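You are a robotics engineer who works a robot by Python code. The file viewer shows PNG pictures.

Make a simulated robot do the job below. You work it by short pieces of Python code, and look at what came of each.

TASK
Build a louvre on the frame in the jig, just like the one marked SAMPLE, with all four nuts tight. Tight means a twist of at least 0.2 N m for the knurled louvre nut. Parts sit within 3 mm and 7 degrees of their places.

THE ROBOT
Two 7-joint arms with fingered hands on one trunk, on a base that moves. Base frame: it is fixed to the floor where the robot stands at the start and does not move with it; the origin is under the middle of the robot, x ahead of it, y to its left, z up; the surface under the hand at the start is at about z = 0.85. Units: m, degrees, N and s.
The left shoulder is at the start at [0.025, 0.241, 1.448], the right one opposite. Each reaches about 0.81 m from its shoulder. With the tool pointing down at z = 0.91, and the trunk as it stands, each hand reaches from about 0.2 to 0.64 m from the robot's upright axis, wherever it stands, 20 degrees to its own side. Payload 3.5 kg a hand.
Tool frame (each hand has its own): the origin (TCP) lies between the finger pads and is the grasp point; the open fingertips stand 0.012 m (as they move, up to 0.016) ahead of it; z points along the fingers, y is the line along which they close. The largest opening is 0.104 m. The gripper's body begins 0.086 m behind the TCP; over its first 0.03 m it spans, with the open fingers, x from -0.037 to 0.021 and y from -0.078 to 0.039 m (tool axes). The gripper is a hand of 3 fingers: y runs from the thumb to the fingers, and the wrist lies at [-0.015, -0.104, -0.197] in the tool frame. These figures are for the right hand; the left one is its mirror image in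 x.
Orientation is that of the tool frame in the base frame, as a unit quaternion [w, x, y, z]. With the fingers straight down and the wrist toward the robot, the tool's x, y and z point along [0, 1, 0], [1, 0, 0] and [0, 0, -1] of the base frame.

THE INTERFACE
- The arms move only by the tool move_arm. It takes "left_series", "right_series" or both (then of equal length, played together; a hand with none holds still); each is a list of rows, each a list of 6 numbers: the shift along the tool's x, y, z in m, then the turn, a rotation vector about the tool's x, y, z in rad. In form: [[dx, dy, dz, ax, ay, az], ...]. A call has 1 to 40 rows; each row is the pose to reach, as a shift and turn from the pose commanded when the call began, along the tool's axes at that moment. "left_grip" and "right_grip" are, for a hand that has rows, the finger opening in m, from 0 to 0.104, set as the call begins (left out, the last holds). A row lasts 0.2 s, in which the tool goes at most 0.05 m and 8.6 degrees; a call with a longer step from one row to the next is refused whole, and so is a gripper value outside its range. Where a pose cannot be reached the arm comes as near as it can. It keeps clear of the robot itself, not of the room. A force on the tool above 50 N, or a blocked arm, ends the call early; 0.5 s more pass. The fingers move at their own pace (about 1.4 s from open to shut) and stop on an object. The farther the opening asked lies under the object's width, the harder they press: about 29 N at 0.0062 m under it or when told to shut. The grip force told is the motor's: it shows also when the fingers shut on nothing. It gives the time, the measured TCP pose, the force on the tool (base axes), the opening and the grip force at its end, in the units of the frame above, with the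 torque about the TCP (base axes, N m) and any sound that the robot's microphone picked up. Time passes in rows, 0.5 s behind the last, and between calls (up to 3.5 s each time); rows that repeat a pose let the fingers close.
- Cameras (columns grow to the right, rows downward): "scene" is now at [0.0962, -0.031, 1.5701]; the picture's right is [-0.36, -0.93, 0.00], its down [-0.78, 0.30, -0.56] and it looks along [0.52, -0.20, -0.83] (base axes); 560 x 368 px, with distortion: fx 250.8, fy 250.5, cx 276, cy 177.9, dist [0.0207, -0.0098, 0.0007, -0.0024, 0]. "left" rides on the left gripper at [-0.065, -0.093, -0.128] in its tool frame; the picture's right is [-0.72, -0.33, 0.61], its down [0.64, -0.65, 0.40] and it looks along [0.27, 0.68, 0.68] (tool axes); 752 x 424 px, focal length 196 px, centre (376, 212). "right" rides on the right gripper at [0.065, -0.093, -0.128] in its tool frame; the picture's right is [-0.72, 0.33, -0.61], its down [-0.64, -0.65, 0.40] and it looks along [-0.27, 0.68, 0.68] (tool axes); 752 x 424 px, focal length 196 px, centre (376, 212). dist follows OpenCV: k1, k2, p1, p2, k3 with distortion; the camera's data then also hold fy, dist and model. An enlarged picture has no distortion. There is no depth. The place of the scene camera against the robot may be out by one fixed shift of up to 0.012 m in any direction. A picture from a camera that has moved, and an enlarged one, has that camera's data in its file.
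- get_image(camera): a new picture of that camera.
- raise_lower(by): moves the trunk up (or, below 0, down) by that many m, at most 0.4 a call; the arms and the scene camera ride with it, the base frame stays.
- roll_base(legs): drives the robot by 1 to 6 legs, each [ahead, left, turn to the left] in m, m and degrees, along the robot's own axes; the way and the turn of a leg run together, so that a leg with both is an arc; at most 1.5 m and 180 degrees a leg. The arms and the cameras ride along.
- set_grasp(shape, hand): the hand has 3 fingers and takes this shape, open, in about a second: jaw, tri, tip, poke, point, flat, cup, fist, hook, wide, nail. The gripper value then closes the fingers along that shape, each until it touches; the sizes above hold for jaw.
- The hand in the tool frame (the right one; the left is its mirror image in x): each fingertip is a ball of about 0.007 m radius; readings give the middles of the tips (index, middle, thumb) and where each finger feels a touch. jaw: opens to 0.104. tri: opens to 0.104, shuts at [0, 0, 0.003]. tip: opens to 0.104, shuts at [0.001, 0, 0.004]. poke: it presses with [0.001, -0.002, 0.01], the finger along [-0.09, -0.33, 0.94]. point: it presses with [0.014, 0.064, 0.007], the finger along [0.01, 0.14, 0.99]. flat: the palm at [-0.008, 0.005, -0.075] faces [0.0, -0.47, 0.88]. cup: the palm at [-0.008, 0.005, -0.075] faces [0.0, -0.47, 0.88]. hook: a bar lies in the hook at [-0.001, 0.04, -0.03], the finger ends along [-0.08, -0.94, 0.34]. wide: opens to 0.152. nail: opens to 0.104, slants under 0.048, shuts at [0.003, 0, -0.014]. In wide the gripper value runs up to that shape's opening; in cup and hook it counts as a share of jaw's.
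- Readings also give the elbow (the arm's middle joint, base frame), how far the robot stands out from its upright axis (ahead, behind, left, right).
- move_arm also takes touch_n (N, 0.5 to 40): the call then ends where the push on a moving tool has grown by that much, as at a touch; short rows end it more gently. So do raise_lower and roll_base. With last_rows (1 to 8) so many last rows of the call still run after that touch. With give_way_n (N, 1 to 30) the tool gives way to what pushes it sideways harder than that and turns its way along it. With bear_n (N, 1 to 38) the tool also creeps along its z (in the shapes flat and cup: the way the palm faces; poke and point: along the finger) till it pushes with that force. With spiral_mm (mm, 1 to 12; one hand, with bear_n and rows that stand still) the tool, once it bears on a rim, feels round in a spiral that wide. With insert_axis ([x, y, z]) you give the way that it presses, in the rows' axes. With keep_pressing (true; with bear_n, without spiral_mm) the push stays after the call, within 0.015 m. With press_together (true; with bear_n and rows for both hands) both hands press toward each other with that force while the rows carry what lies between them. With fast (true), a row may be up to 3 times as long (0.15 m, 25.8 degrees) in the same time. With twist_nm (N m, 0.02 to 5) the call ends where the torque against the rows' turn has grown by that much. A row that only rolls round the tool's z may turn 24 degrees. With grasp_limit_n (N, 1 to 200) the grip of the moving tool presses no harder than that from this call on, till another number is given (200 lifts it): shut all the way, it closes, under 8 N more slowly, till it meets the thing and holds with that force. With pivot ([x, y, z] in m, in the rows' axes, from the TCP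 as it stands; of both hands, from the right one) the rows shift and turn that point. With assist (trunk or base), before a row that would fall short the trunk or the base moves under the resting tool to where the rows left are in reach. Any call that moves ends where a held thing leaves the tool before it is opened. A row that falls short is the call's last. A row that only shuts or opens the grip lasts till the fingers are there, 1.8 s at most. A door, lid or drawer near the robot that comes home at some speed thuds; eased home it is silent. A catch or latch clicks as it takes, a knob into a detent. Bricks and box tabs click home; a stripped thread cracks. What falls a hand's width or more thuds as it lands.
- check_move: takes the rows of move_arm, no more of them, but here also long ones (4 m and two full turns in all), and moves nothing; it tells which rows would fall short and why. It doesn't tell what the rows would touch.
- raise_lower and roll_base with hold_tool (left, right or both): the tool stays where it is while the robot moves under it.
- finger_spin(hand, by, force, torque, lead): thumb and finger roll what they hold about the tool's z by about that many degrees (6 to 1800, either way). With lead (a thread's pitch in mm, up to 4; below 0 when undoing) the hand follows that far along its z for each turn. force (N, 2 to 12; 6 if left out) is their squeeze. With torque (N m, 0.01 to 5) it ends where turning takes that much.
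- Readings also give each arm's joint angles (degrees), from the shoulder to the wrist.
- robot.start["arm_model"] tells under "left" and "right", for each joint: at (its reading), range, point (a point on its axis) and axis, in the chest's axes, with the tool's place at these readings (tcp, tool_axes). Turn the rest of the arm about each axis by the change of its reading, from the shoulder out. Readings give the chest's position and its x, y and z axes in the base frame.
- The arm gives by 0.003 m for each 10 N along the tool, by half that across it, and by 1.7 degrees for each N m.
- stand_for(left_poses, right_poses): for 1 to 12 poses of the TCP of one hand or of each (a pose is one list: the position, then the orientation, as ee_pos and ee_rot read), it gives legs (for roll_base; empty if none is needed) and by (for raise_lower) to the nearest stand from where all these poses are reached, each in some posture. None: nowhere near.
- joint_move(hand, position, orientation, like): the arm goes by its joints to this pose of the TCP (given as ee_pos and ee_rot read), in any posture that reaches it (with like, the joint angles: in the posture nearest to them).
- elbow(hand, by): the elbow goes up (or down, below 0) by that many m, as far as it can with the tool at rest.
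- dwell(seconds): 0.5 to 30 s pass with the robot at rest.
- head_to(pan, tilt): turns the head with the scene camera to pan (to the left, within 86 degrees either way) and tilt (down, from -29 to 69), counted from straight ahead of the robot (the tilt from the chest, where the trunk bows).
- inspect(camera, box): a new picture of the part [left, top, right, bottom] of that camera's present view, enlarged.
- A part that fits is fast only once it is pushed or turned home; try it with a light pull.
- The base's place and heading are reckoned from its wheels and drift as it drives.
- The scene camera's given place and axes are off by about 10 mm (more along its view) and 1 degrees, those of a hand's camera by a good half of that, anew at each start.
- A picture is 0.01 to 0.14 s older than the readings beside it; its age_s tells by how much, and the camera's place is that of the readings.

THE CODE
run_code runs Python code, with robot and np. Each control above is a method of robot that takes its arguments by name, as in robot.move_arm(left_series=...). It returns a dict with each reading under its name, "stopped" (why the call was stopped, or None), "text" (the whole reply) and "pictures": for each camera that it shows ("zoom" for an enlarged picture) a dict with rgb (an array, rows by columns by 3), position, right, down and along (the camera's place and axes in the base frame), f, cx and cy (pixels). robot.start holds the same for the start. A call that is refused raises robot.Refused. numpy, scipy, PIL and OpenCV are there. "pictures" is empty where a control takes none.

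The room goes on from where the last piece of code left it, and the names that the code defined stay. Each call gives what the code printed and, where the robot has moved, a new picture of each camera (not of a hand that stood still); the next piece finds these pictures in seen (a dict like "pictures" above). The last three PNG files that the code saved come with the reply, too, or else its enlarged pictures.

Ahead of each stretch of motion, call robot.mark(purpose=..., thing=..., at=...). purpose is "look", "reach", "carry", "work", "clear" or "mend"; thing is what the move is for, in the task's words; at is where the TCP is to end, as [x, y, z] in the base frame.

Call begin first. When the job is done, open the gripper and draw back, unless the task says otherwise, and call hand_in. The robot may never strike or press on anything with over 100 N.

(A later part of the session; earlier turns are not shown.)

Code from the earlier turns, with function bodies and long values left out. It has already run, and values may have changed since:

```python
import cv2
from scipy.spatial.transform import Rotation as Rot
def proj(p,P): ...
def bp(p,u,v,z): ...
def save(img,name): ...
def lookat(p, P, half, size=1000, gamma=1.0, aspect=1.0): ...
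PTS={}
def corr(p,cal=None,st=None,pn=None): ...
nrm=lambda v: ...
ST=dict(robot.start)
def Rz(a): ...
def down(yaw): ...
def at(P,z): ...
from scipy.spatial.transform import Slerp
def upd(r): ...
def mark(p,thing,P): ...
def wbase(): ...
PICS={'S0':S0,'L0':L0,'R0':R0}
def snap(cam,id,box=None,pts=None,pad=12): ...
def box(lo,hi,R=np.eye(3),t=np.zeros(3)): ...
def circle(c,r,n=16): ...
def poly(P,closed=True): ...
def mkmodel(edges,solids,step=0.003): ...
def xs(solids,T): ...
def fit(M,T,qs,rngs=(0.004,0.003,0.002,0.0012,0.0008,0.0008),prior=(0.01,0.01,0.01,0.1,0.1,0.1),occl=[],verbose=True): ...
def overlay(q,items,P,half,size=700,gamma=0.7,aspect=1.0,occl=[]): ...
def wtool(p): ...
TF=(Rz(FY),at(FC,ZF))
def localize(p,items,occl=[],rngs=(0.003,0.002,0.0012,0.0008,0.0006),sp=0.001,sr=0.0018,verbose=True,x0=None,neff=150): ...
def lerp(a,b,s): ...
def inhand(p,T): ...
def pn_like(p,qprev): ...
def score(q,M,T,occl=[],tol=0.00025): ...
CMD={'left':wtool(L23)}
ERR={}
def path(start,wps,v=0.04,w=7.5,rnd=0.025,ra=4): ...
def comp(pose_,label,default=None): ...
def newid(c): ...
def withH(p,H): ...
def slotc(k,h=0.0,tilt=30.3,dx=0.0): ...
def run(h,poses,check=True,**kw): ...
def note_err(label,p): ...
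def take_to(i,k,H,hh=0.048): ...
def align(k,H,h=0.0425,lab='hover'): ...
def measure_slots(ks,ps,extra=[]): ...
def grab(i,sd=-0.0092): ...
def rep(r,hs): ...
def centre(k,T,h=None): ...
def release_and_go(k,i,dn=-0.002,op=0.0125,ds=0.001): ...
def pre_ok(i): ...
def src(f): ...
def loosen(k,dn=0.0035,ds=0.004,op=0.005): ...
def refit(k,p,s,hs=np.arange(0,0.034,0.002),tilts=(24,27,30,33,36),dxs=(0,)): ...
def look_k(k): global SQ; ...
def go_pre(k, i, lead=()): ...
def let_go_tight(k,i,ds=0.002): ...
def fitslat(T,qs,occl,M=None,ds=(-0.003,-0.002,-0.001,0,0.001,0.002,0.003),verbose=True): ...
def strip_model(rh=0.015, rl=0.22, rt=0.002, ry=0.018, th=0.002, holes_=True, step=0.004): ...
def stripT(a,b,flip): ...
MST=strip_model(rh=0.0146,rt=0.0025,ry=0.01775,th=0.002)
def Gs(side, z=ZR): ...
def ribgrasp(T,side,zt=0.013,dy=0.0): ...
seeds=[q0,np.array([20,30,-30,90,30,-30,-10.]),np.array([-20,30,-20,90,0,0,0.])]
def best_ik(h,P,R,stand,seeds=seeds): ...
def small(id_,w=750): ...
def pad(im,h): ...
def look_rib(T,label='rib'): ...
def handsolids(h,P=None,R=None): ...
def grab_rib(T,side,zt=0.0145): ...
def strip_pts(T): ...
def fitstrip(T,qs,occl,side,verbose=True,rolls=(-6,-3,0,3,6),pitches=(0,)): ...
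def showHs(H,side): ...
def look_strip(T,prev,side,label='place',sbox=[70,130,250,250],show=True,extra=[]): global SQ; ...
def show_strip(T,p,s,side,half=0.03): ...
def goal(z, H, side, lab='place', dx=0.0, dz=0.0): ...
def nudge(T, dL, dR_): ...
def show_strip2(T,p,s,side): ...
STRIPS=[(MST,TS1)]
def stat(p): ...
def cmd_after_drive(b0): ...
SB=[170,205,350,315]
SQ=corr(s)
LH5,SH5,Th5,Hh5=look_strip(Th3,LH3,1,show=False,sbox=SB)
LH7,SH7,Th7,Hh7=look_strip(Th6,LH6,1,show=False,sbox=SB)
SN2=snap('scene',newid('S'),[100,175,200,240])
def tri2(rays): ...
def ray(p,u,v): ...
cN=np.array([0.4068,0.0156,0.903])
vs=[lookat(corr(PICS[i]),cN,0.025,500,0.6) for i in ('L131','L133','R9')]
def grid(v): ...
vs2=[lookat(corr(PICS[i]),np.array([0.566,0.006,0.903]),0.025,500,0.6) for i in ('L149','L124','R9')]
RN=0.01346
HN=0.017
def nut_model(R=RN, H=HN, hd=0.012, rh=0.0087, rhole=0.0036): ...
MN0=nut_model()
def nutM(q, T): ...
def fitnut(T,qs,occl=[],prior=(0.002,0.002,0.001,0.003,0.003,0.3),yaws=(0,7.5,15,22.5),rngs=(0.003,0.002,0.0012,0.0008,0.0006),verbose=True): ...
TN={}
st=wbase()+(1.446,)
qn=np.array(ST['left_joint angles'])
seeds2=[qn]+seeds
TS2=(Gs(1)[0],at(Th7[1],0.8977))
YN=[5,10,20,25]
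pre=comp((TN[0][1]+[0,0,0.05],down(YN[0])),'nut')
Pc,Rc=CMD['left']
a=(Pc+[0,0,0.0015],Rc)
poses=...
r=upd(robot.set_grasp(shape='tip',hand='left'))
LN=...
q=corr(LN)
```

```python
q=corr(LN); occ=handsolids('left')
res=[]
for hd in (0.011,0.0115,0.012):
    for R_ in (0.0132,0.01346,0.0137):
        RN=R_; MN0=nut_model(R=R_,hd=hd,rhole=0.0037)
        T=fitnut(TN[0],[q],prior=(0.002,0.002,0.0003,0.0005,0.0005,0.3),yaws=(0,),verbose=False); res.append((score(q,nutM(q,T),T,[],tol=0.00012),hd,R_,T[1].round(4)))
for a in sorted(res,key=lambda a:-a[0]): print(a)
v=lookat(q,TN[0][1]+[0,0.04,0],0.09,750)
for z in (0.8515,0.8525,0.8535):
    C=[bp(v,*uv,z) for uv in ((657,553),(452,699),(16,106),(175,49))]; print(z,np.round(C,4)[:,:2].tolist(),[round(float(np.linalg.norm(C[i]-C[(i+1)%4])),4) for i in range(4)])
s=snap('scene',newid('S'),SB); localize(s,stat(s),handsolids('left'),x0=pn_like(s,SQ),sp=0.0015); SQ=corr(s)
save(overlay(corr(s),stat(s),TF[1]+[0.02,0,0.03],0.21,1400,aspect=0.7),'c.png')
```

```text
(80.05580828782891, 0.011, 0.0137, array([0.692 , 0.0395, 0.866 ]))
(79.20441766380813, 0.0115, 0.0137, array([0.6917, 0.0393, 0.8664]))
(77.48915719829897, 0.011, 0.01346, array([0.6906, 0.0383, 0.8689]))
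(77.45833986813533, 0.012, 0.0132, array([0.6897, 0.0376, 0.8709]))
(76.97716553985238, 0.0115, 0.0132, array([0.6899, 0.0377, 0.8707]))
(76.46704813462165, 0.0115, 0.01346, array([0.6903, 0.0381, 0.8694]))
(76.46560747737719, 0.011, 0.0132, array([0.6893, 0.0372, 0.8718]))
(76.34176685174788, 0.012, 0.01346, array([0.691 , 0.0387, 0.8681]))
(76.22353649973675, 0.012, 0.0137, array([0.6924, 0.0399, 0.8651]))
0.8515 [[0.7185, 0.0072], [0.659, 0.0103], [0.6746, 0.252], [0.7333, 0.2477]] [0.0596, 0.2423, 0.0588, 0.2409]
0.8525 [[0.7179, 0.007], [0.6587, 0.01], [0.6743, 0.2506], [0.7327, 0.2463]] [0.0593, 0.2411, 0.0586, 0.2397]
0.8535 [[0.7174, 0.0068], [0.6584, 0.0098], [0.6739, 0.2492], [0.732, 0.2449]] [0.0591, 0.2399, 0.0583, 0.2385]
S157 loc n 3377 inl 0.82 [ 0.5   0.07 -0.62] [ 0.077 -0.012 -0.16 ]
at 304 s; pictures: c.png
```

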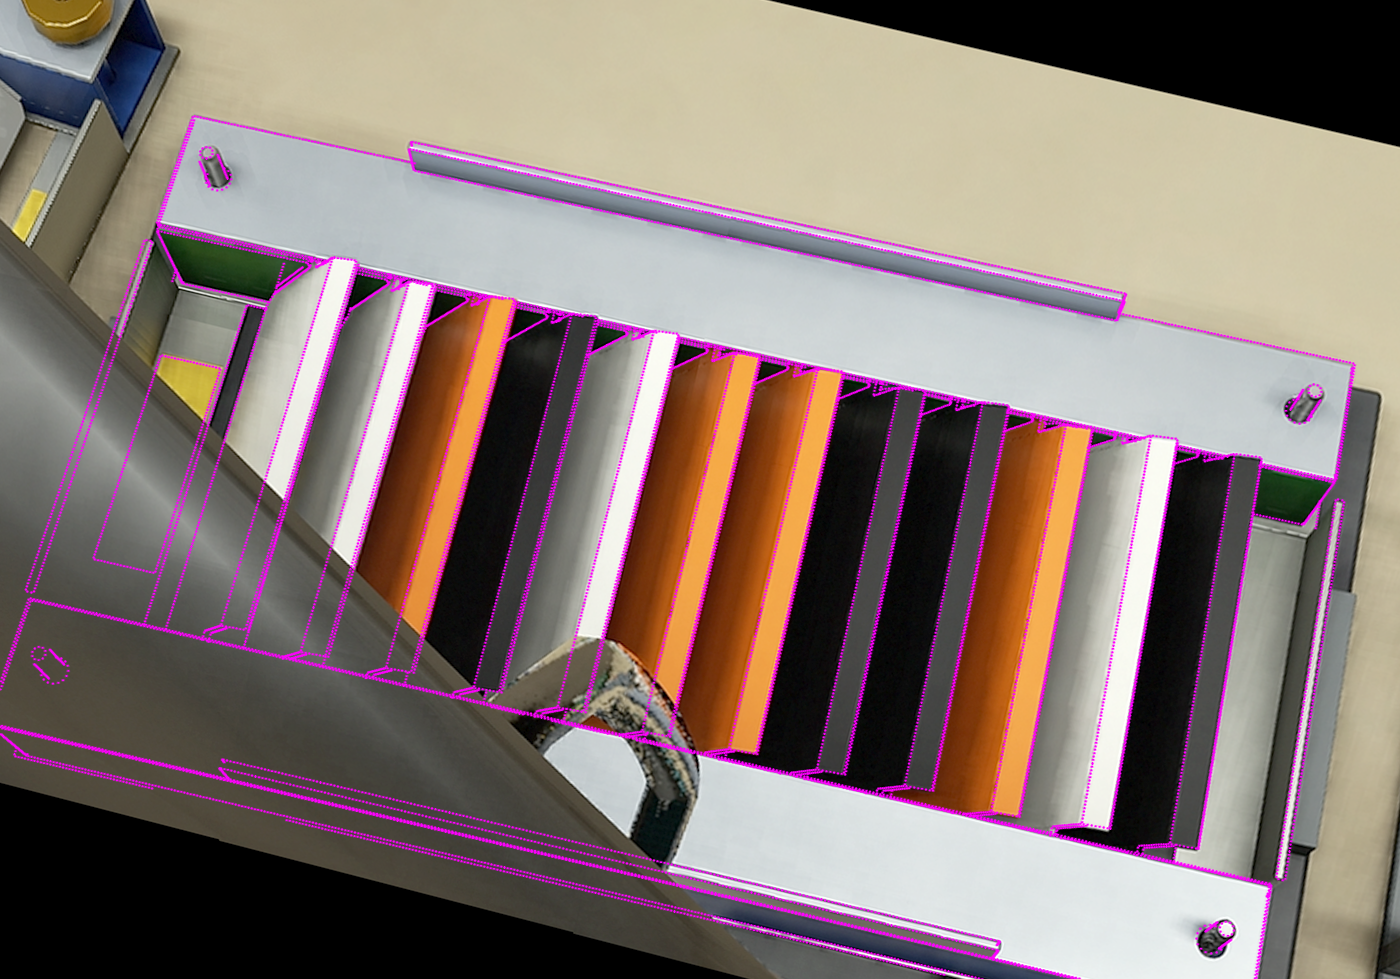

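```python
RN=0.01346; MN0=nut_model(R=RN,hd=0.0114,rhole=0.0037)
def board_model():
    e=[a+(0.004,) for a in poly([[-0.0297,-0.12,0],[0.0297,-0.12,0],[0.0297,0.12,0],[-0.0297,0.12,0]])]
    return mkmodel(e,[box([-0.0297,-0.12,-0.0045],[0.0297,0.12,0])])
MBD=board_model(); q=corr(LN); occ=handsolids('left')
TBD=fit(MBD,(Rz(-3.6),np.array([0.696,0.1288,0.852])),[q],rngs=(0.002,0.0012,0.0008),prior=(0.002,0.002,0.00005,0.00005,0.00005,0.02),occl=occ); print(TBD[1],Rot.from_matrix(TBD[0]).as_euler('xyz',degrees=True))
for k in range(4):
    g_=at(TBD[1]+TBD[0]@[0,-0.09+0.06*k,0],0.869)
    if k!=1: TN[k]=fitnut((np.eye(3),g_),[q],occl=occ if k==2 else [],prior=(0.001,0.001,0.0001,0.0002,0.0002,0.3),rngs=(0.002,0.0012,0.0008,0.0006))
    else: TN[k]=(TN[k][0],g_)
    print(k,g_)
note_err('nut',LN)
def flat_yaw(T,want):
    y=np.degrees(np.arctan2(T[0][1,0],T[0][0,0]))+15; return want+((y-want+15)%30-15)
def nutgrasp(T,yaw,dz=-0.002): R=down(yaw); return T[1]+[0,0,dz]-R@[0.0,-0.0008,0],R
y0=flat_yaw(TN[0],8); print(y0)
g=nutgrasp(TN[0],y0); a=comp((g[0]+[0,0,0.02],g[1]),'nut'); b=comp(g,'nut')
r=run('left',path(CMD['left'],[a,b],v=0.014,rnd=0.01,ra=3),left_grip=0.042); print(ST['left_fingertips'])
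def look_nut(k,label='nut'):
    p=snap('left',newid('L'),pts=[TBD[1]+TBD[0]@[x,y,z] for x in (-0.04,0.04) for y in (-0.13,0,0.13) for z in (0,0.03)],pad=10)
    occ=handsolids('left'); items=[(MBD,TBD)]+[(MN0,TN[j]) for j in NUTS]
    localize(p,items,occ,rngs=(0.003,0.002,0.0012,0.0008,0.0006)); note_err(label,p)
    Pt,Rt=wtool(p); tips=np.array(ST['left_fingertips'])[[0,2]]@Rt.T+Pt; print('tips rel. nut (tool axes)',((tips-TN[k][1])@Rt*1000).round(1).tolist())
    save(np.hstack([overlay(corr(p),items,TN[k][1]+[0,0.02,0],0.09,600,occl=occ),overlay(corr(p),items,TN[k][1],0.035,600)]),'b.png'); return p
NUTS=[0,1,2,3]
LN2=look_nut(0)
```

```text
fit n [99] inl 0.91 d [-1.64 -0.97  2.78] [-0.   -0.    0.14] sd [0.05 0.07 0.13] [0.   0.   0.01]
[0.6944 0.1278 0.8548] [-0.0001 -0.0001 -3.4626]
nut [92, 90, 89, 92] [0.6904 0.0382 0.869 ] [ 0.   0.  26.3]
0 [0.6889 0.038  0.869 ]
1 [0.6925 0.0979 0.869 ]
nut [65, 59, 61, 64] [0.6976 0.159  0.869 ] [ 0.  -0.  -3.6]
2 [0.6962 0.1578 0.869 ]
nut [91, 90, 84, 87] [0.7013 0.2192 0.869 ] [ 0.  -0.  -1.3]
3 [0.6998 0.2177 0.869 ]
err nut [1.23 1.29 3.84] [ 0.09 -0.05  0.77]
11.268042984589442
t 305.7 stopped: None
  left [0.6907 0.0397 0.8671] yaw 10.7 F [0.3, -0.8, 1.0] T [0.02, 0.02, -0.02] w 0.0409 g 0.0 touch [None, None, [-0.0038, -0.0335, 0.0112]]
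[[-0.0003, 0.0277, 0.0044], [0.0083, -0.0039, -0.0472], [0.0008, -0.0289, 0.0037]]
L158 loc n 148 inl 0.86 [-0.02 -0.33 -2.46] [-0.008  0.021 -0.008]
err nut [1.98 2.59 3.2 ] [-0.05 -0.16  0.27]
tips rel. nut (tool axes) [[0.9, 29.5, 7.0], [2.0, -27.1, 6.3]]
at 306 s; pictures: scene, left, b.png
```

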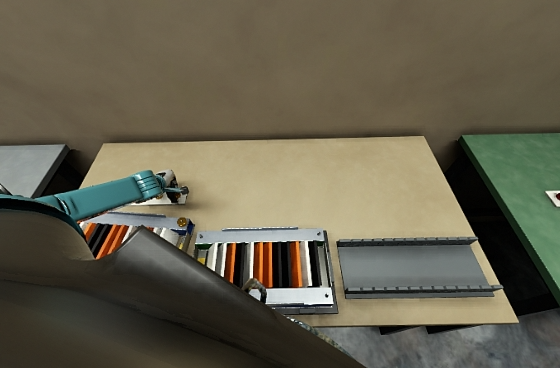

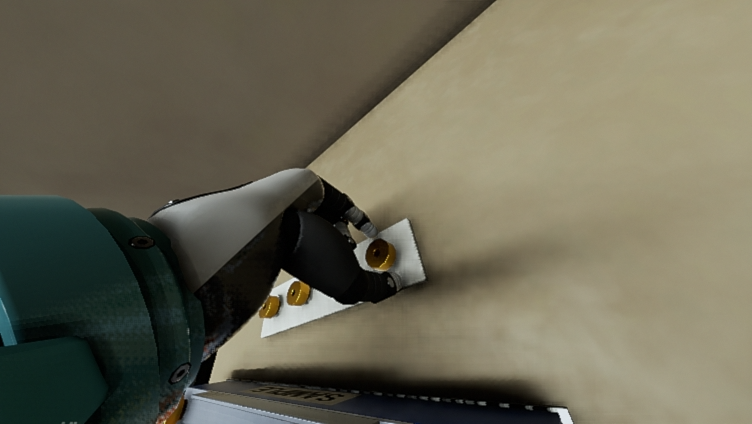

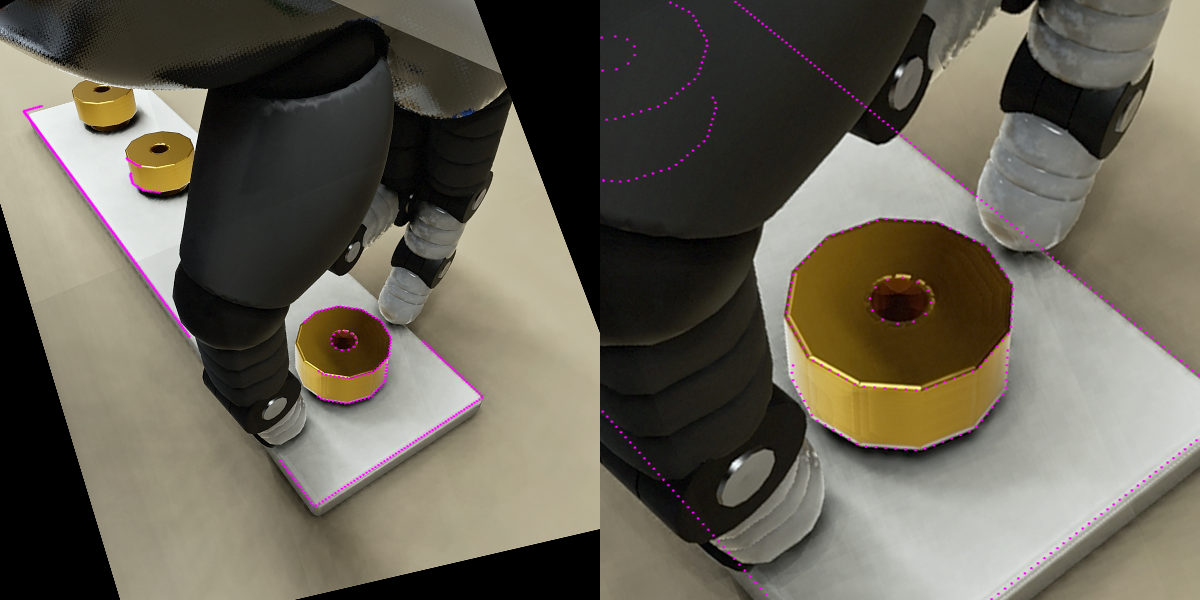

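```python
Pc,Rc=CMD['left']; b=(Pc+Rc@[-0.0018,-0.0018,-0.002],Rc)
r=run('left',[b]*4,left_grip=0.0,grasp_limit_n=16); print(ST['left_fingertips'])
LN3=look_nut(0,'nutg')
Pt,Rt=wtool(LN3); Tq=fitnut(TN[0],[corr(LN3)],occl=handsolids('left',Pt,Rt)[:1],yaws=(0,),prior=(0.002,0.002,0.002,0.05,0.05,0.3)); print('in hand',(Rt.T@(Tq[1]-Pt)*1000).round(2))
save(overlay(corr(LN3),[(MN0,Tq)],Tq[1],0.035,800),'c.png')
```

```text
t 307.0 stopped: None
  left [0.6888 0.0387 0.8677] yaw 10.7 F [-0.25, -0.19, 0.1] T [-0.01, 0.03, 0.02] w 0.0227 g 15.9 touch [[-0.0007, 0.0144, 0.0039], None, [0.0, -0.0115, 0.0026]]
[[-0.0002, 0.0178, 0.0034], [0.0091, -0.0043, -0.0481], [-0.0005, -0.0183, 0.0028]]
L159 loc n 127 inl 0.78 [ 0.34 -0.01 -1.35] [-0.026 -0.033  0.055]
err nutg [1.2  2.59 2.82] [-0.06 -0.03  0.26]
tips rel. nut (tool axes) [[-0.7, 17.0, 4.4], [-1.0, -19.1, 3.8]]
nut [64] [0.6908 0.0382 0.8701] [-1.3  1.7 26.5]
in hand [ 0.36  1.23 -2.11]
at 307 s; pictures: scene, left, b.png, c.png
```

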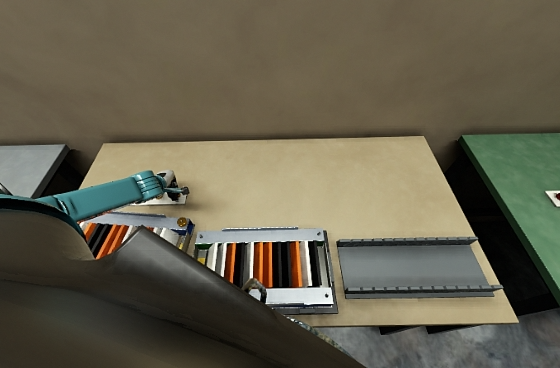

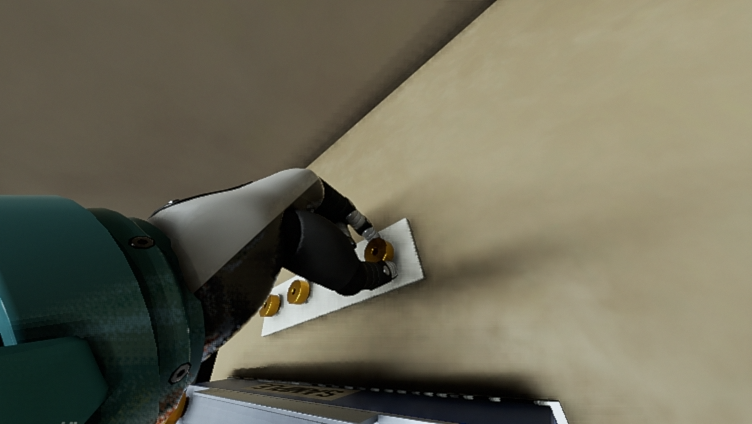

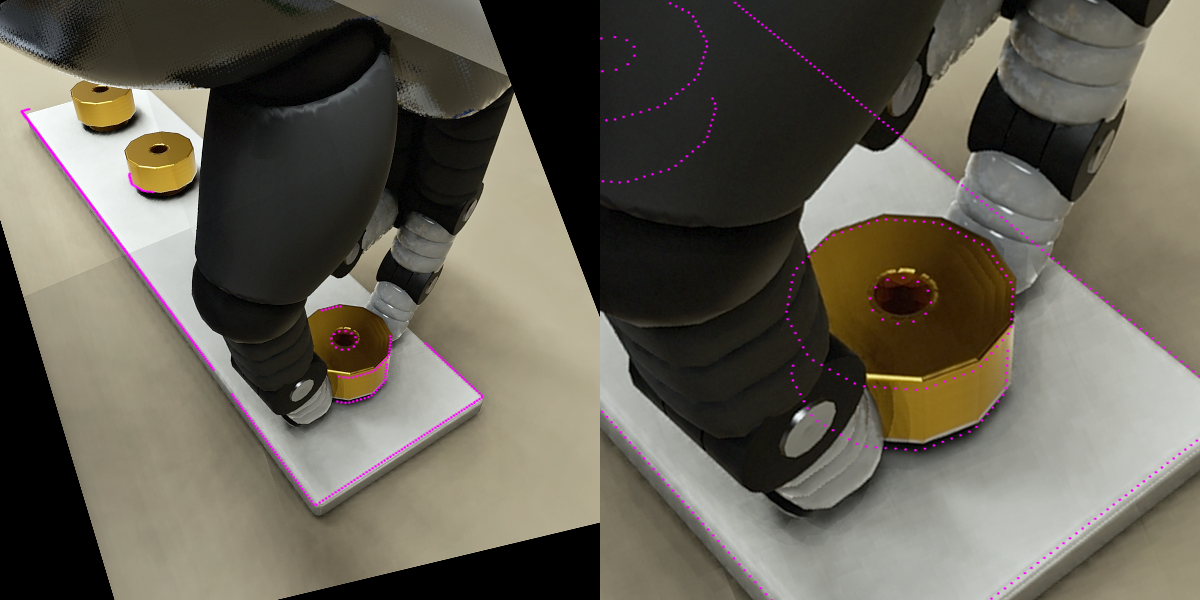

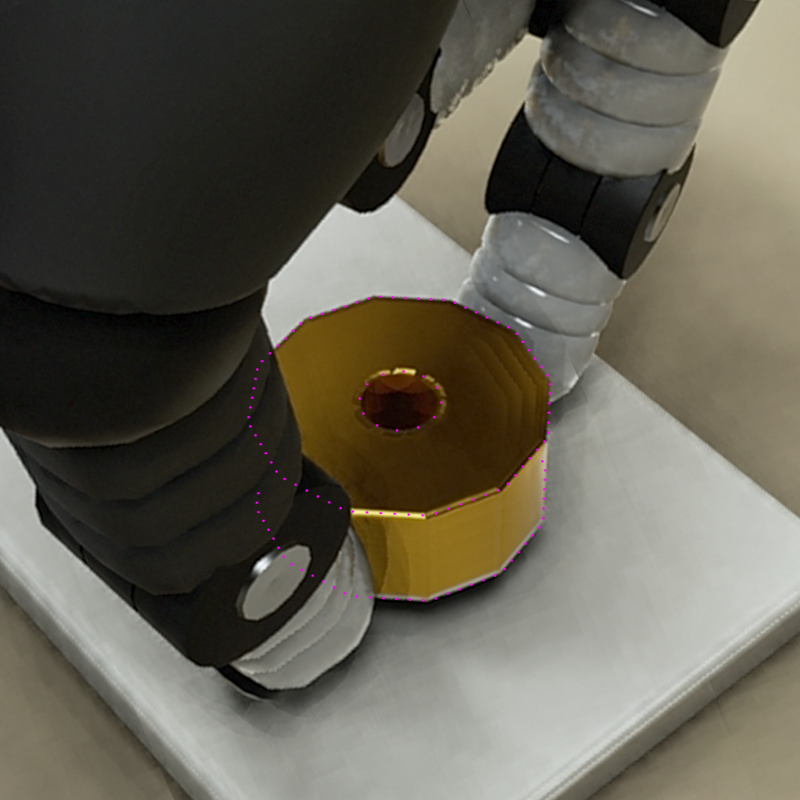

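```python
Hn=inhand(LN3,Tq); NUTS.remove(0); HN=0.0165
def over(stud,yaw,gap,H):
    # tool pose that puts the nut's bottom middle gap over the stud tip, the nut's axis upright
    ax=-H[0][:,2]; R=down(yaw)@Rot.align_vectors([[0,0,1.]],[ax])[0].as_matrix()
    return PTS[stud]+[0,0,gap]-R@(H[1]+ax*HN),R
def carry_nut(stud,yaw,H,gap=0.007,lab='stud'):
    g=comp(over(stud,yaw,gap,H),lab); Pc,Rc=CMD['left']
    Rm=Slerp([0,1],Rot.from_matrix([Rc,g[1]]))([0.12,0.92]).as_matrix(); d=nrm(at(g[0]-Pc,0))
    poses=path(CMD['left'],[(Pc+[0,0,0.03],Rc),(at(Pc+d*0.02,0.972),Rm[0]),(at(g[0]-d*0.015,0.972),Rm[1]),(g[0]+[0,0,0.012],g[1]),g],v=0.036,w=8,rnd=0.02,ra=5)
    poses=[lerp(CMD['left'],poses[0],0.4)]+poses+[poses[-1]]
    mark('carry','nut',over(stud,yaw,-0.003,H)[0]); print(len(poses),'rows')
    r=run('left',poses); print(ST['left_joint angles'],ST['left_fingertips']); return r
ERR['stud']=(np.array([0.0025,0.001,0.002]),ERR['nut'][1])
carry_nut('sFL',-60,Hn)
DONE=[]
def look_stud(stud,H,label='stud',prior=(0.001,0.001,0.001,0.05,0.05,0.3),yaws=(0,),half=0.035):
    S_=PTS[stud]; loc=(S_-TF[1])@TF[0]
    p=snap('left',newid('L'),pts=[S_+[x,y,z] for x in (-0.03,0.03) for y in (-0.03,0.03) for z in (-0.03,0.04)]+[TF[1]+TF[0]@[x,y,0.04] for x in (-0.1,0,0.1) for y in (-0.19,-0.06,0.06,0.19)],pad=6)
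    Pt,Rt=wtool(p); T=(Rt@H[0],Pt+Rt@H[1]); occ=handsolids('left')+xs(MN0['solids'],T)
    localize(p,stat(p)+DONE,occ,rngs=(0.004,0.003,0.002,0.0012,0.0008,0.0006)); note_err(label,p)
    Pt,Rt=wtool(p); T=(Rt@H[0],Pt+Rt@H[1]); q=corr(p)
    T=fitnut(T,[q],occl=handsolids('left',Pt,Rt)[:1],yaws=yaws,prior=prior,rngs=(0.002,0.0012,0.0008,0.0006)); H=inhand(p,T)
    bot=T[1]-T[0][:,2]*HN; print('in hand',(H[1]*1000).round(2),'tilt (world)',np.degrees(T[0][:2,2]).round(1),'bottom - tip',((bot-S_)*1000).round(2),'top - tip',((T[1]-S_)*1000).round(2))
    t=ST.get('left_touch')
    if t and t[0] and t[2]: print('touch middle',((np.array(t[0])+t[2])*500).round(1))
    save(np.hstack([overlay(q,[(MN0,T)]+stat(p),S_+[0,0,0.0],half,600,occl=handsolids('left',Pt,Rt)[:1]),lookat(q,S_,half,600,0.7)['rgb']]),'b.png')
    return p,T,H
LS,Tq2,Hn2=look_stud('sFL',Hn)
```

```text
19 rows
t 311.2 stopped: None
  left [ 0.5099 -0.0734  0.9406] yaw -59.7 F [0.4, -0.3, -0.2] T [-0.01, -0.02, 0.0] w 0.021 g 16.0 touch [[-0.0009, 0.0138, 0.0029], None, [-0.0011, -0.0121, 0.003]]
[-40.1, 72.6, -19.9, 111.4, -12.3, -12.6, 63.6] [[0.0, 0.017, 0.0042], [0.0095, -0.0025, -0.058], [-0.0005, -0.0171, 0.0033]]
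L160 loc n 2975 inl 0.70 [ 1.5  -0.03 -1.05] [-0.057 -0.067 -0.022]
err stud [ 3.06 -0.7   2.37] [0.47 0.22 0.64]
nut [57] [ 0.5135 -0.0751  0.9421] [  0.2   0.3 -44.3]
in hand [ 0.53  1.75 -1.49] tilt (world) [ 0.1 -0.3] bottom - tip [ 0.98 -1.98  6.75] top - tip [ 1.02 -2.08 23.25]
touch middle [-1.   0.8  2.9]
at 311 s; pictures: scene, left, b.png
```

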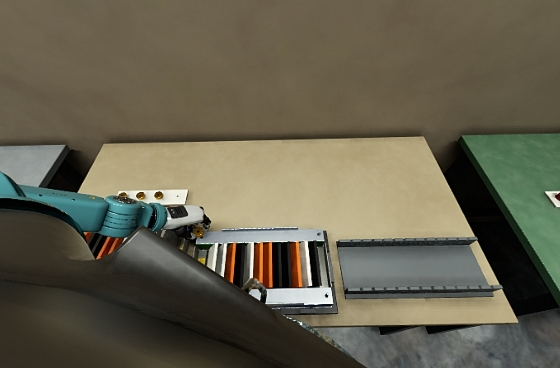

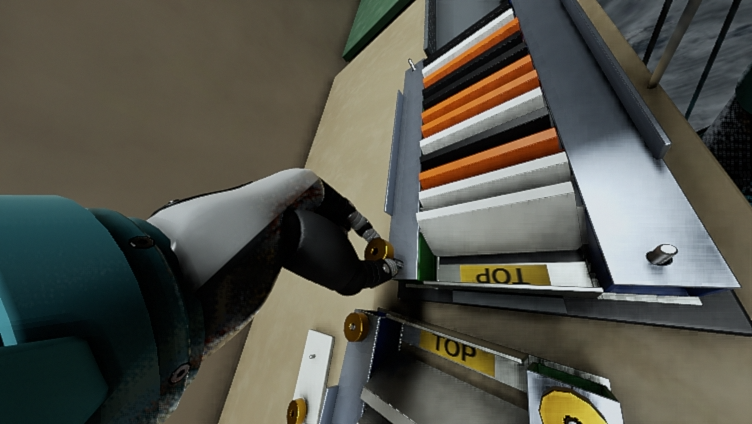

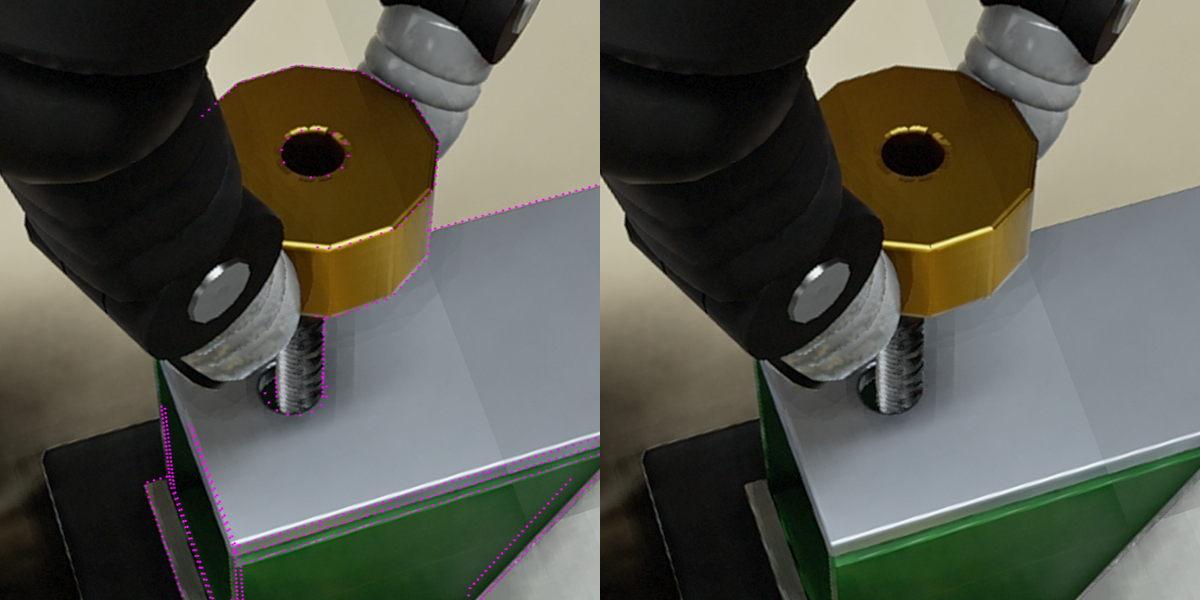

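```python
def look_stud2(stud,T,p):
    global SQ
    s=snap('scene',newid('S'),SB); Pt,Rt=wtool(p); occ=handsolids('left',Pt,Rt)
    localize(s,stat(s)+DONE,occ+xs(MN0['solids'],T),x0=pn_like(s,SQ),sp=0.0015); SQ=corr(s)
    save(np.hstack([overlay(SQ,[(MN0,T)]+stat(s),PTS[stud],0.035,600,occl=occ[:1]),lookat(SQ,PTS[stud],0.035,600,0.7)['rgb']]),'c.png'); return s
SS=look_stud2('sFL',Tq2,LS)
```

```text
S161 loc n 3342 inl 0.81 [ 0.33 -0.12 -1.26] [ 0.072 -0.041 -0.127]
at 311 s; pictures: c.png
```

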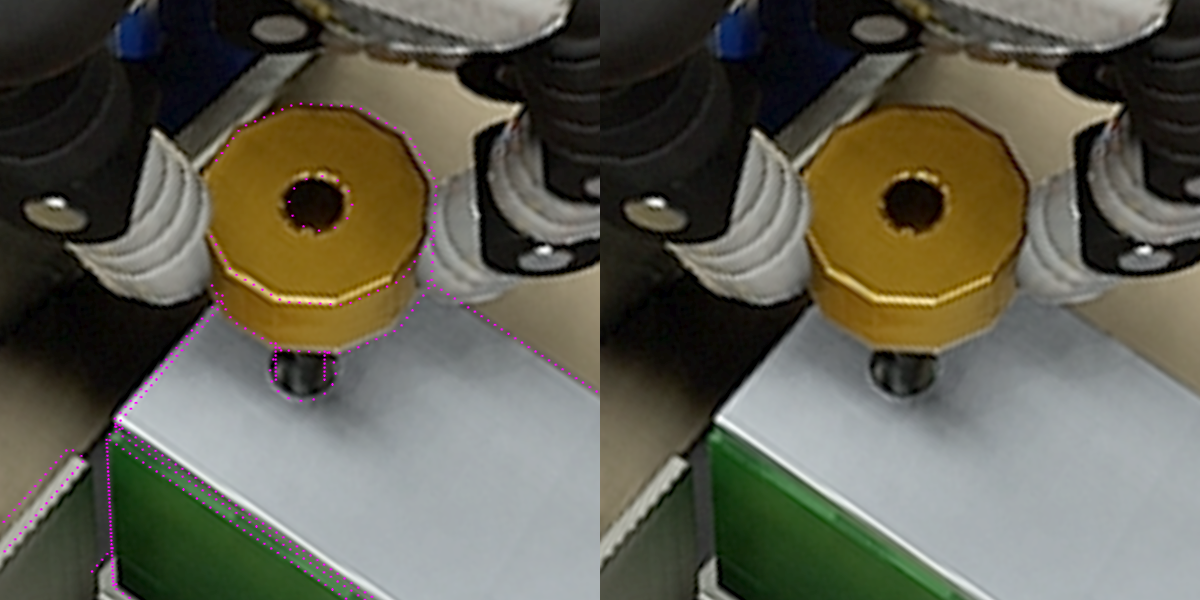

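```python
RN=0.01337; MN0=nut_model(R=RN,hd=0.0113,rhole=0.0037)
Pc,Rc=CMD['left']; a=(Pc+[-0.0003,0.0016,-0.002],Rc)
poses=[a]+[(a[0]+[0,0,-d],Rc) for d in (0.003,0.005,0.0065,0.008,0.0095,0.011,0.0125,0.014)]
r=run('left',poses,touch_n=3); print(r['text'][:400])
LS2,Tq3,Hn3=look_stud('sFL',Hn2,'stud2'); SS=look_stud2('sFL',Tq3,LS2)
```

```text
t 313.6 stopped: None
  left [ 0.5115 -0.072   0.9249] yaw -59.6 F [0.4, -0.8, 0.3] T [0.01, -0.01, -0.01] w 0.0216 g 15.6 touch [[-0.0005, 0.0136, 0.0034], None, [0.0002, -0.0101, 0.0033]]
t: 313.6
left_ee_pos: [0.5173, -0.0724, 0.9279]
left_ee_rot: [0.001, 0.965, 0.261, 0.014]
left_wrist_force: [0.4, -0.8, 0.3]
left_wrist_torque: [0.01, -0.01, -0.01]
left_width: 0.0216
left_grip_force: 15.6
left_shape: tip
left_fingertips: [[0.0003, 0.0183, 0.0045], [0.0095, -0.0025, -0.058], [-0.0006, -0.0162, 0.0021]]
left_touch: [[-0.0005, 0.0136, 0.0034], -, [0.0002, -0.0101, 0.0033]]
left_join
L162 loc n 2715 inl 0.70 [ 1.93 -0.58 -1.18] [-0.001 -0.03  -0.01 ]
err stud2 [3.3  0.07 2.36] [0.4  0.19 0.68]
nut [60] [ 0.5144 -0.0732  0.9258] [  0.3   0.7 -46. ]
in hand [ 1.15  2.67 -1.21] tilt (world) [ 0.2 -0.7] bottom - tip [ 1.89  0.02 -9.51] top - tip [ 1.95 -0.18  6.98]
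touch middle [-0.2  1.7  3.4]
S163 loc n 3296 inl 0.83 [ 0.14 -0.07 -0.8 ] [ 0.062 -0.04  -0.105]
at 314 s; pictures: scene, left, b.png, c.png
```

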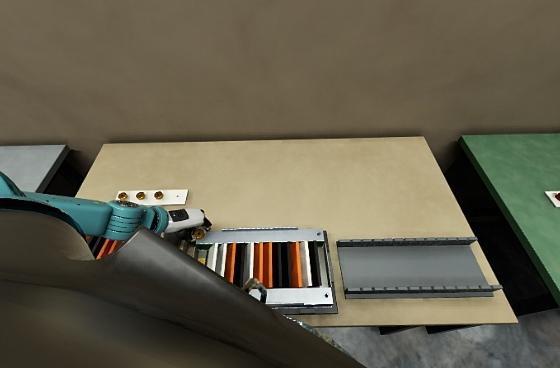

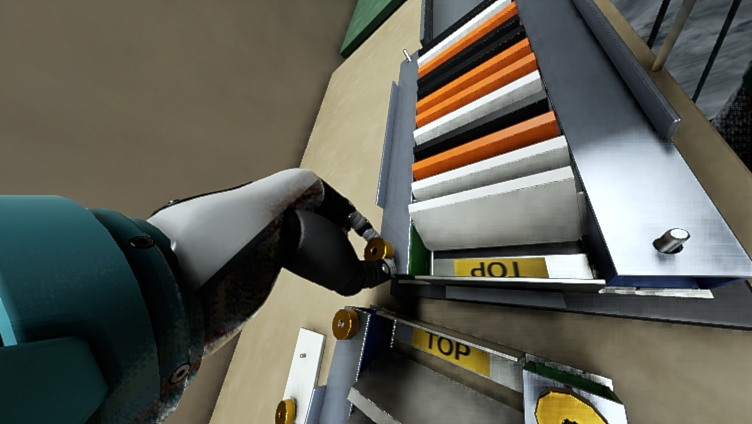

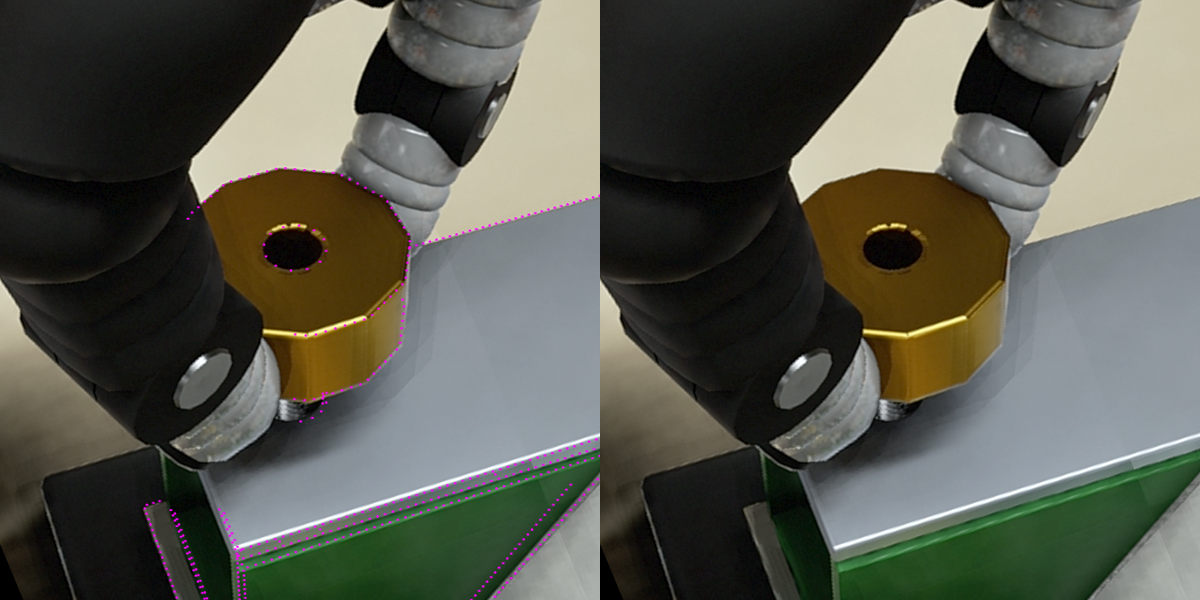

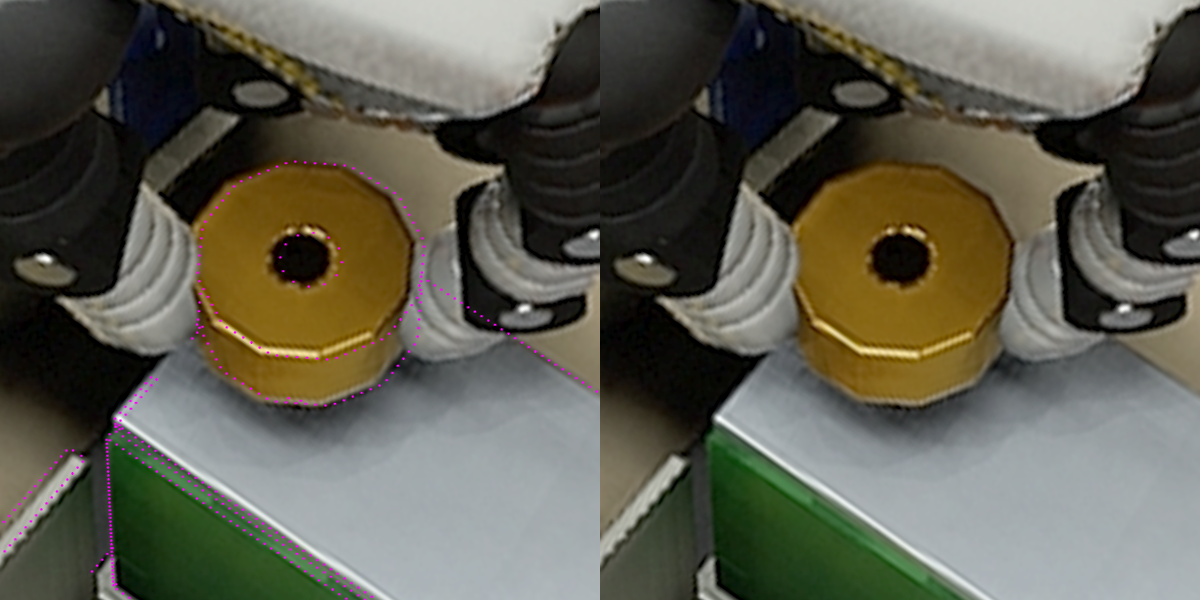

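```python
Pc,Rc=CMD['left']
r=run('left',[(Pc+[0,0,-d],Rc) for d in (0.0012,0.0024,0.0036,0.0048,0.006,0.0072,0.0084)],touch_n=2.5); print(ST['left_fingertips'],r.get('sound'))
def nut_on(stud,T,yaws=(0,7.5,15,22.5),zs=(0,),label='stud2',scene=True,half=0.035):
    # height and turn of a nut that sits on its stud
    global SQ
    S_=PTS[stud]
    p=snap('left',newid('L'),pts=[S_+[x,y,z] for x in (-0.03,0.03) for y in (-0.03,0.03) for z in (-0.03,0.04)]+[TF[1]+TF[0]@[x,y,0.04] for x in (-0.1,0,0.1) for y in (-0.19,-0.06,0.06,0.19)],pad=6)
    occ=handsolids('left')+xs(MN0['solids'],T); localize(p,stat(p)+DONE,occ,rngs=(0.004,0.003,0.002,0.0012,0.0008,0.0006)); note_err(label,p)
    Pt,Rt=wtool(p); qs=[corr(p)]; oc=handsolids('left',Pt,Rt)[:1]
    if scene:
        s=snap('scene',newid('S'),SB); localize(s,stat(s)+DONE,occ,x0=pn_like(s,SQ),sp=0.0015); SQ=corr(s); qs.append(SQ)
    c=[]
    for z in zs:
        for y in yaws:
            Ta=(Rz(np.degrees(np.arctan2(T[0][1,0],T[0][0,0]))+y),at(S_,T[1][2]+z))
            Ta=fit(MN0,Ta,qs,rngs=(0.0015,0.001,0.0006),prior=(0.00003,0.00003,0.002,0.001,0.001,0.3),occl=oc,verbose=False); c.append((sum(score(q,MN0,Ta,oc) for q in qs),Ta))
    sc,T=max(c,key=lambda a:a[0]); H=inhand(p,T)
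    print('score',int(sc),'top - tip',((T[1]-S_)*1000).round(2),'turn mod 30',round(np.degrees(np.arctan2(T[0][1,0],T[0][0,0]))%30,1),'in hand',(H[1]*1000).round(2))
    save(np.vstack([np.hstack([overlay(q,[(MN0,T)]+stat(p),S_,half,520,aspect=0.85,occl=oc),lookat(q,S_,half,520,0.7,0.85)['rgb']]) for q in qs]),'b.png')
    return p,T,H
LS3,Tq4,Hn4=nut_on('sFL',Tq3,yaws=(0,),zs=(0,-0.002,-0.004,-0.006))
```

```text
t 315.6 stopped: stopped in row 7 (left hand): the force on the tool changed by as much as was asked; the commanded pose now lies on the row's line, as far along as the tool got
  left [ 0.5107 -0.0713  0.9179] yaw -59.7 F [1.1, -3.3, -2.4] T [-0.05, 0.0, -0.01] w 0.0222 g 16.0 touch [[-0.0007, 0.0136, 0.0038], None, [0.001, -0.0113, 0.0022]]
[[0.0003, 0.0183, 0.0045], [0.0095, -0.0025, -0.058], [0.0004, -0.0162, 0.0022]] None
L164 loc n 2606 inl 0.68 [ 1.3  -0.37 -1.62] [ 0.074 -0.017 -0.046]
command reset
err stud2 [3.3  0.07 2.36] [0.32 0.22 0.65]
S165 loc n 3305 inl 0.83 [ 0.14  0.18 -0.79] [ 0.044 -0.049 -0.094]
score 113 top - tip [ 0.26 -0.02  1.05] turn mod 30 12.0 in hand [ 0.22  1.43 -2.94]
at 316 s; pictures: scene, left, b.png
```

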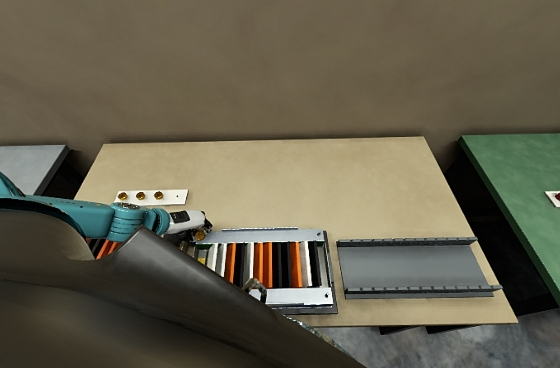

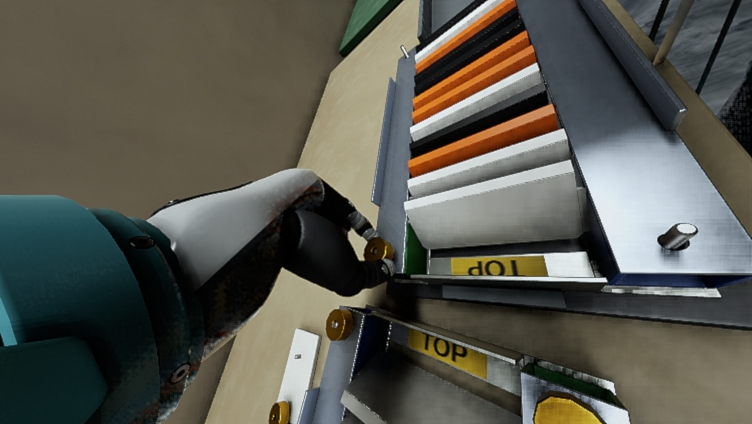

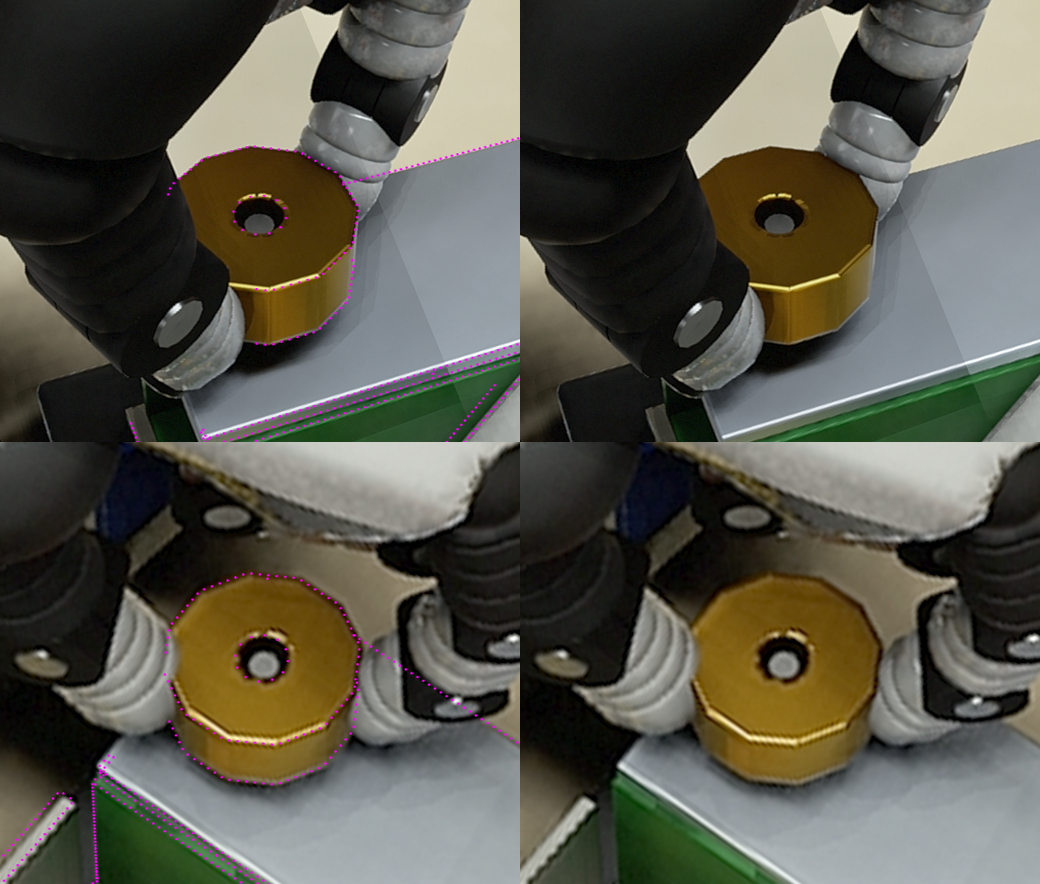

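```python
mark('work','nut',PTS['sFL']+[0,0,-0.004])
Pc,Rc=CMD['left']; r=run('left',[(Pc+Rc@[0.0002,0.0014,0.0],Rc)]*2)
r=upd(robot.finger_spin(hand='left',by=1080,force=8,torque=0.3,lead=1.0)); print(r['text'])
CMD['left']=(None,CMD['left'][1])
LS4,Tq5,Hn5=nut_on('sFL',Tq4,zs=(0,-0.0015,-0.003))
```

```text
t 316.1 stopped: None
  left [ 0.511  -0.0715  0.9178] yaw -59.6 F [-2.1, -2.1, -3.2] T [-0.03, 0.01, 0.02] w 0.0223 g 15.5 touch [[-0.001, 0.0141, 0.0032], None, [-0.0004, -0.0113, 0.0022]]
t: 375.4
left_ee_pos: [0.517, -0.0727, 0.9187]
left_ee_rot: [0.001, 0.965, 0.26, 0.014]
left_wrist_force: [1.3, -0.1, -0.3]
left_wrist_torque: [-0.01, 0.01, 0.02]
left_width: 0.0288
left_grip_force: 0.0
left_shape: tip
left_fingertips: [[-0.0012, 0.0223, 0.0036], [0.0091, -0.0026, -0.0515], [0.0003, -0.0206, 0.0028]]
left_joint angles: [-33.1, 68.5, -26.2, 105.5, -11.8, -10.4, 60.4]
left_elbow: [0.3961, 0.1872, 1.3309]
right_ee_pos: [0.2071, -0.7547, 1.18]
right_ee_rot: [0.0, 0.592, 0.806, 0.003]
right_wrist_force: [0.7, -0.1, 0.1]
right_wrist_torque: [-0.03, -0.03, 0.04]
right_width: 0.0695
right_grip_force: 0.0
right_shape: jaw
right_fingertips: [[0.0059, 0.0426, 0.0038], [-0.0109, 0.042, 0.004], [0.0001, -0.0435, 0.0026]]
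right_joint angles: [15.3, 91.3, -29.5, 114.8, 108.3, -44.4, -39.7]
right_elbow: [-0.1468, -0.7255, 1.4499]
trunk travel left (down, up): [-0.543, 0.211]
robot x, y, heading: [0.1198, -0.25, -35.0]
stands out: [0.418, 0.24, 0.589, 0.604]
chest position: [0.1236, -0.255, 1.449]
chest axes: [[0.8192, -0.5734, -0.0131], [0.5734, 0.8192, 0.0], [0.0108, -0.0075, 0.9999]]
head pan, tilt: [30.0, 54.0]
fingers rolled: 1080.0
strokes: 30
L166 loc n 2510 inl 0.67 [ 1.63 -0.1  -1.62] [ 0.016 -0.021  0.004]
command reset
err stud2 [3.3  0.07 2.36] [0.43 0.14 0.69]
S167 loc n 3298 inl 0.83 [ 0.03 -0.05 -0.56] [ 0.062 -0.042 -0.076]
score 126 top - tip [ 0.67 -0.06 -3.28] turn mod 30 4.6 in hand [-0.48  0.5  -0.99]
at 375 s; pictures: scene, left, b.png
```

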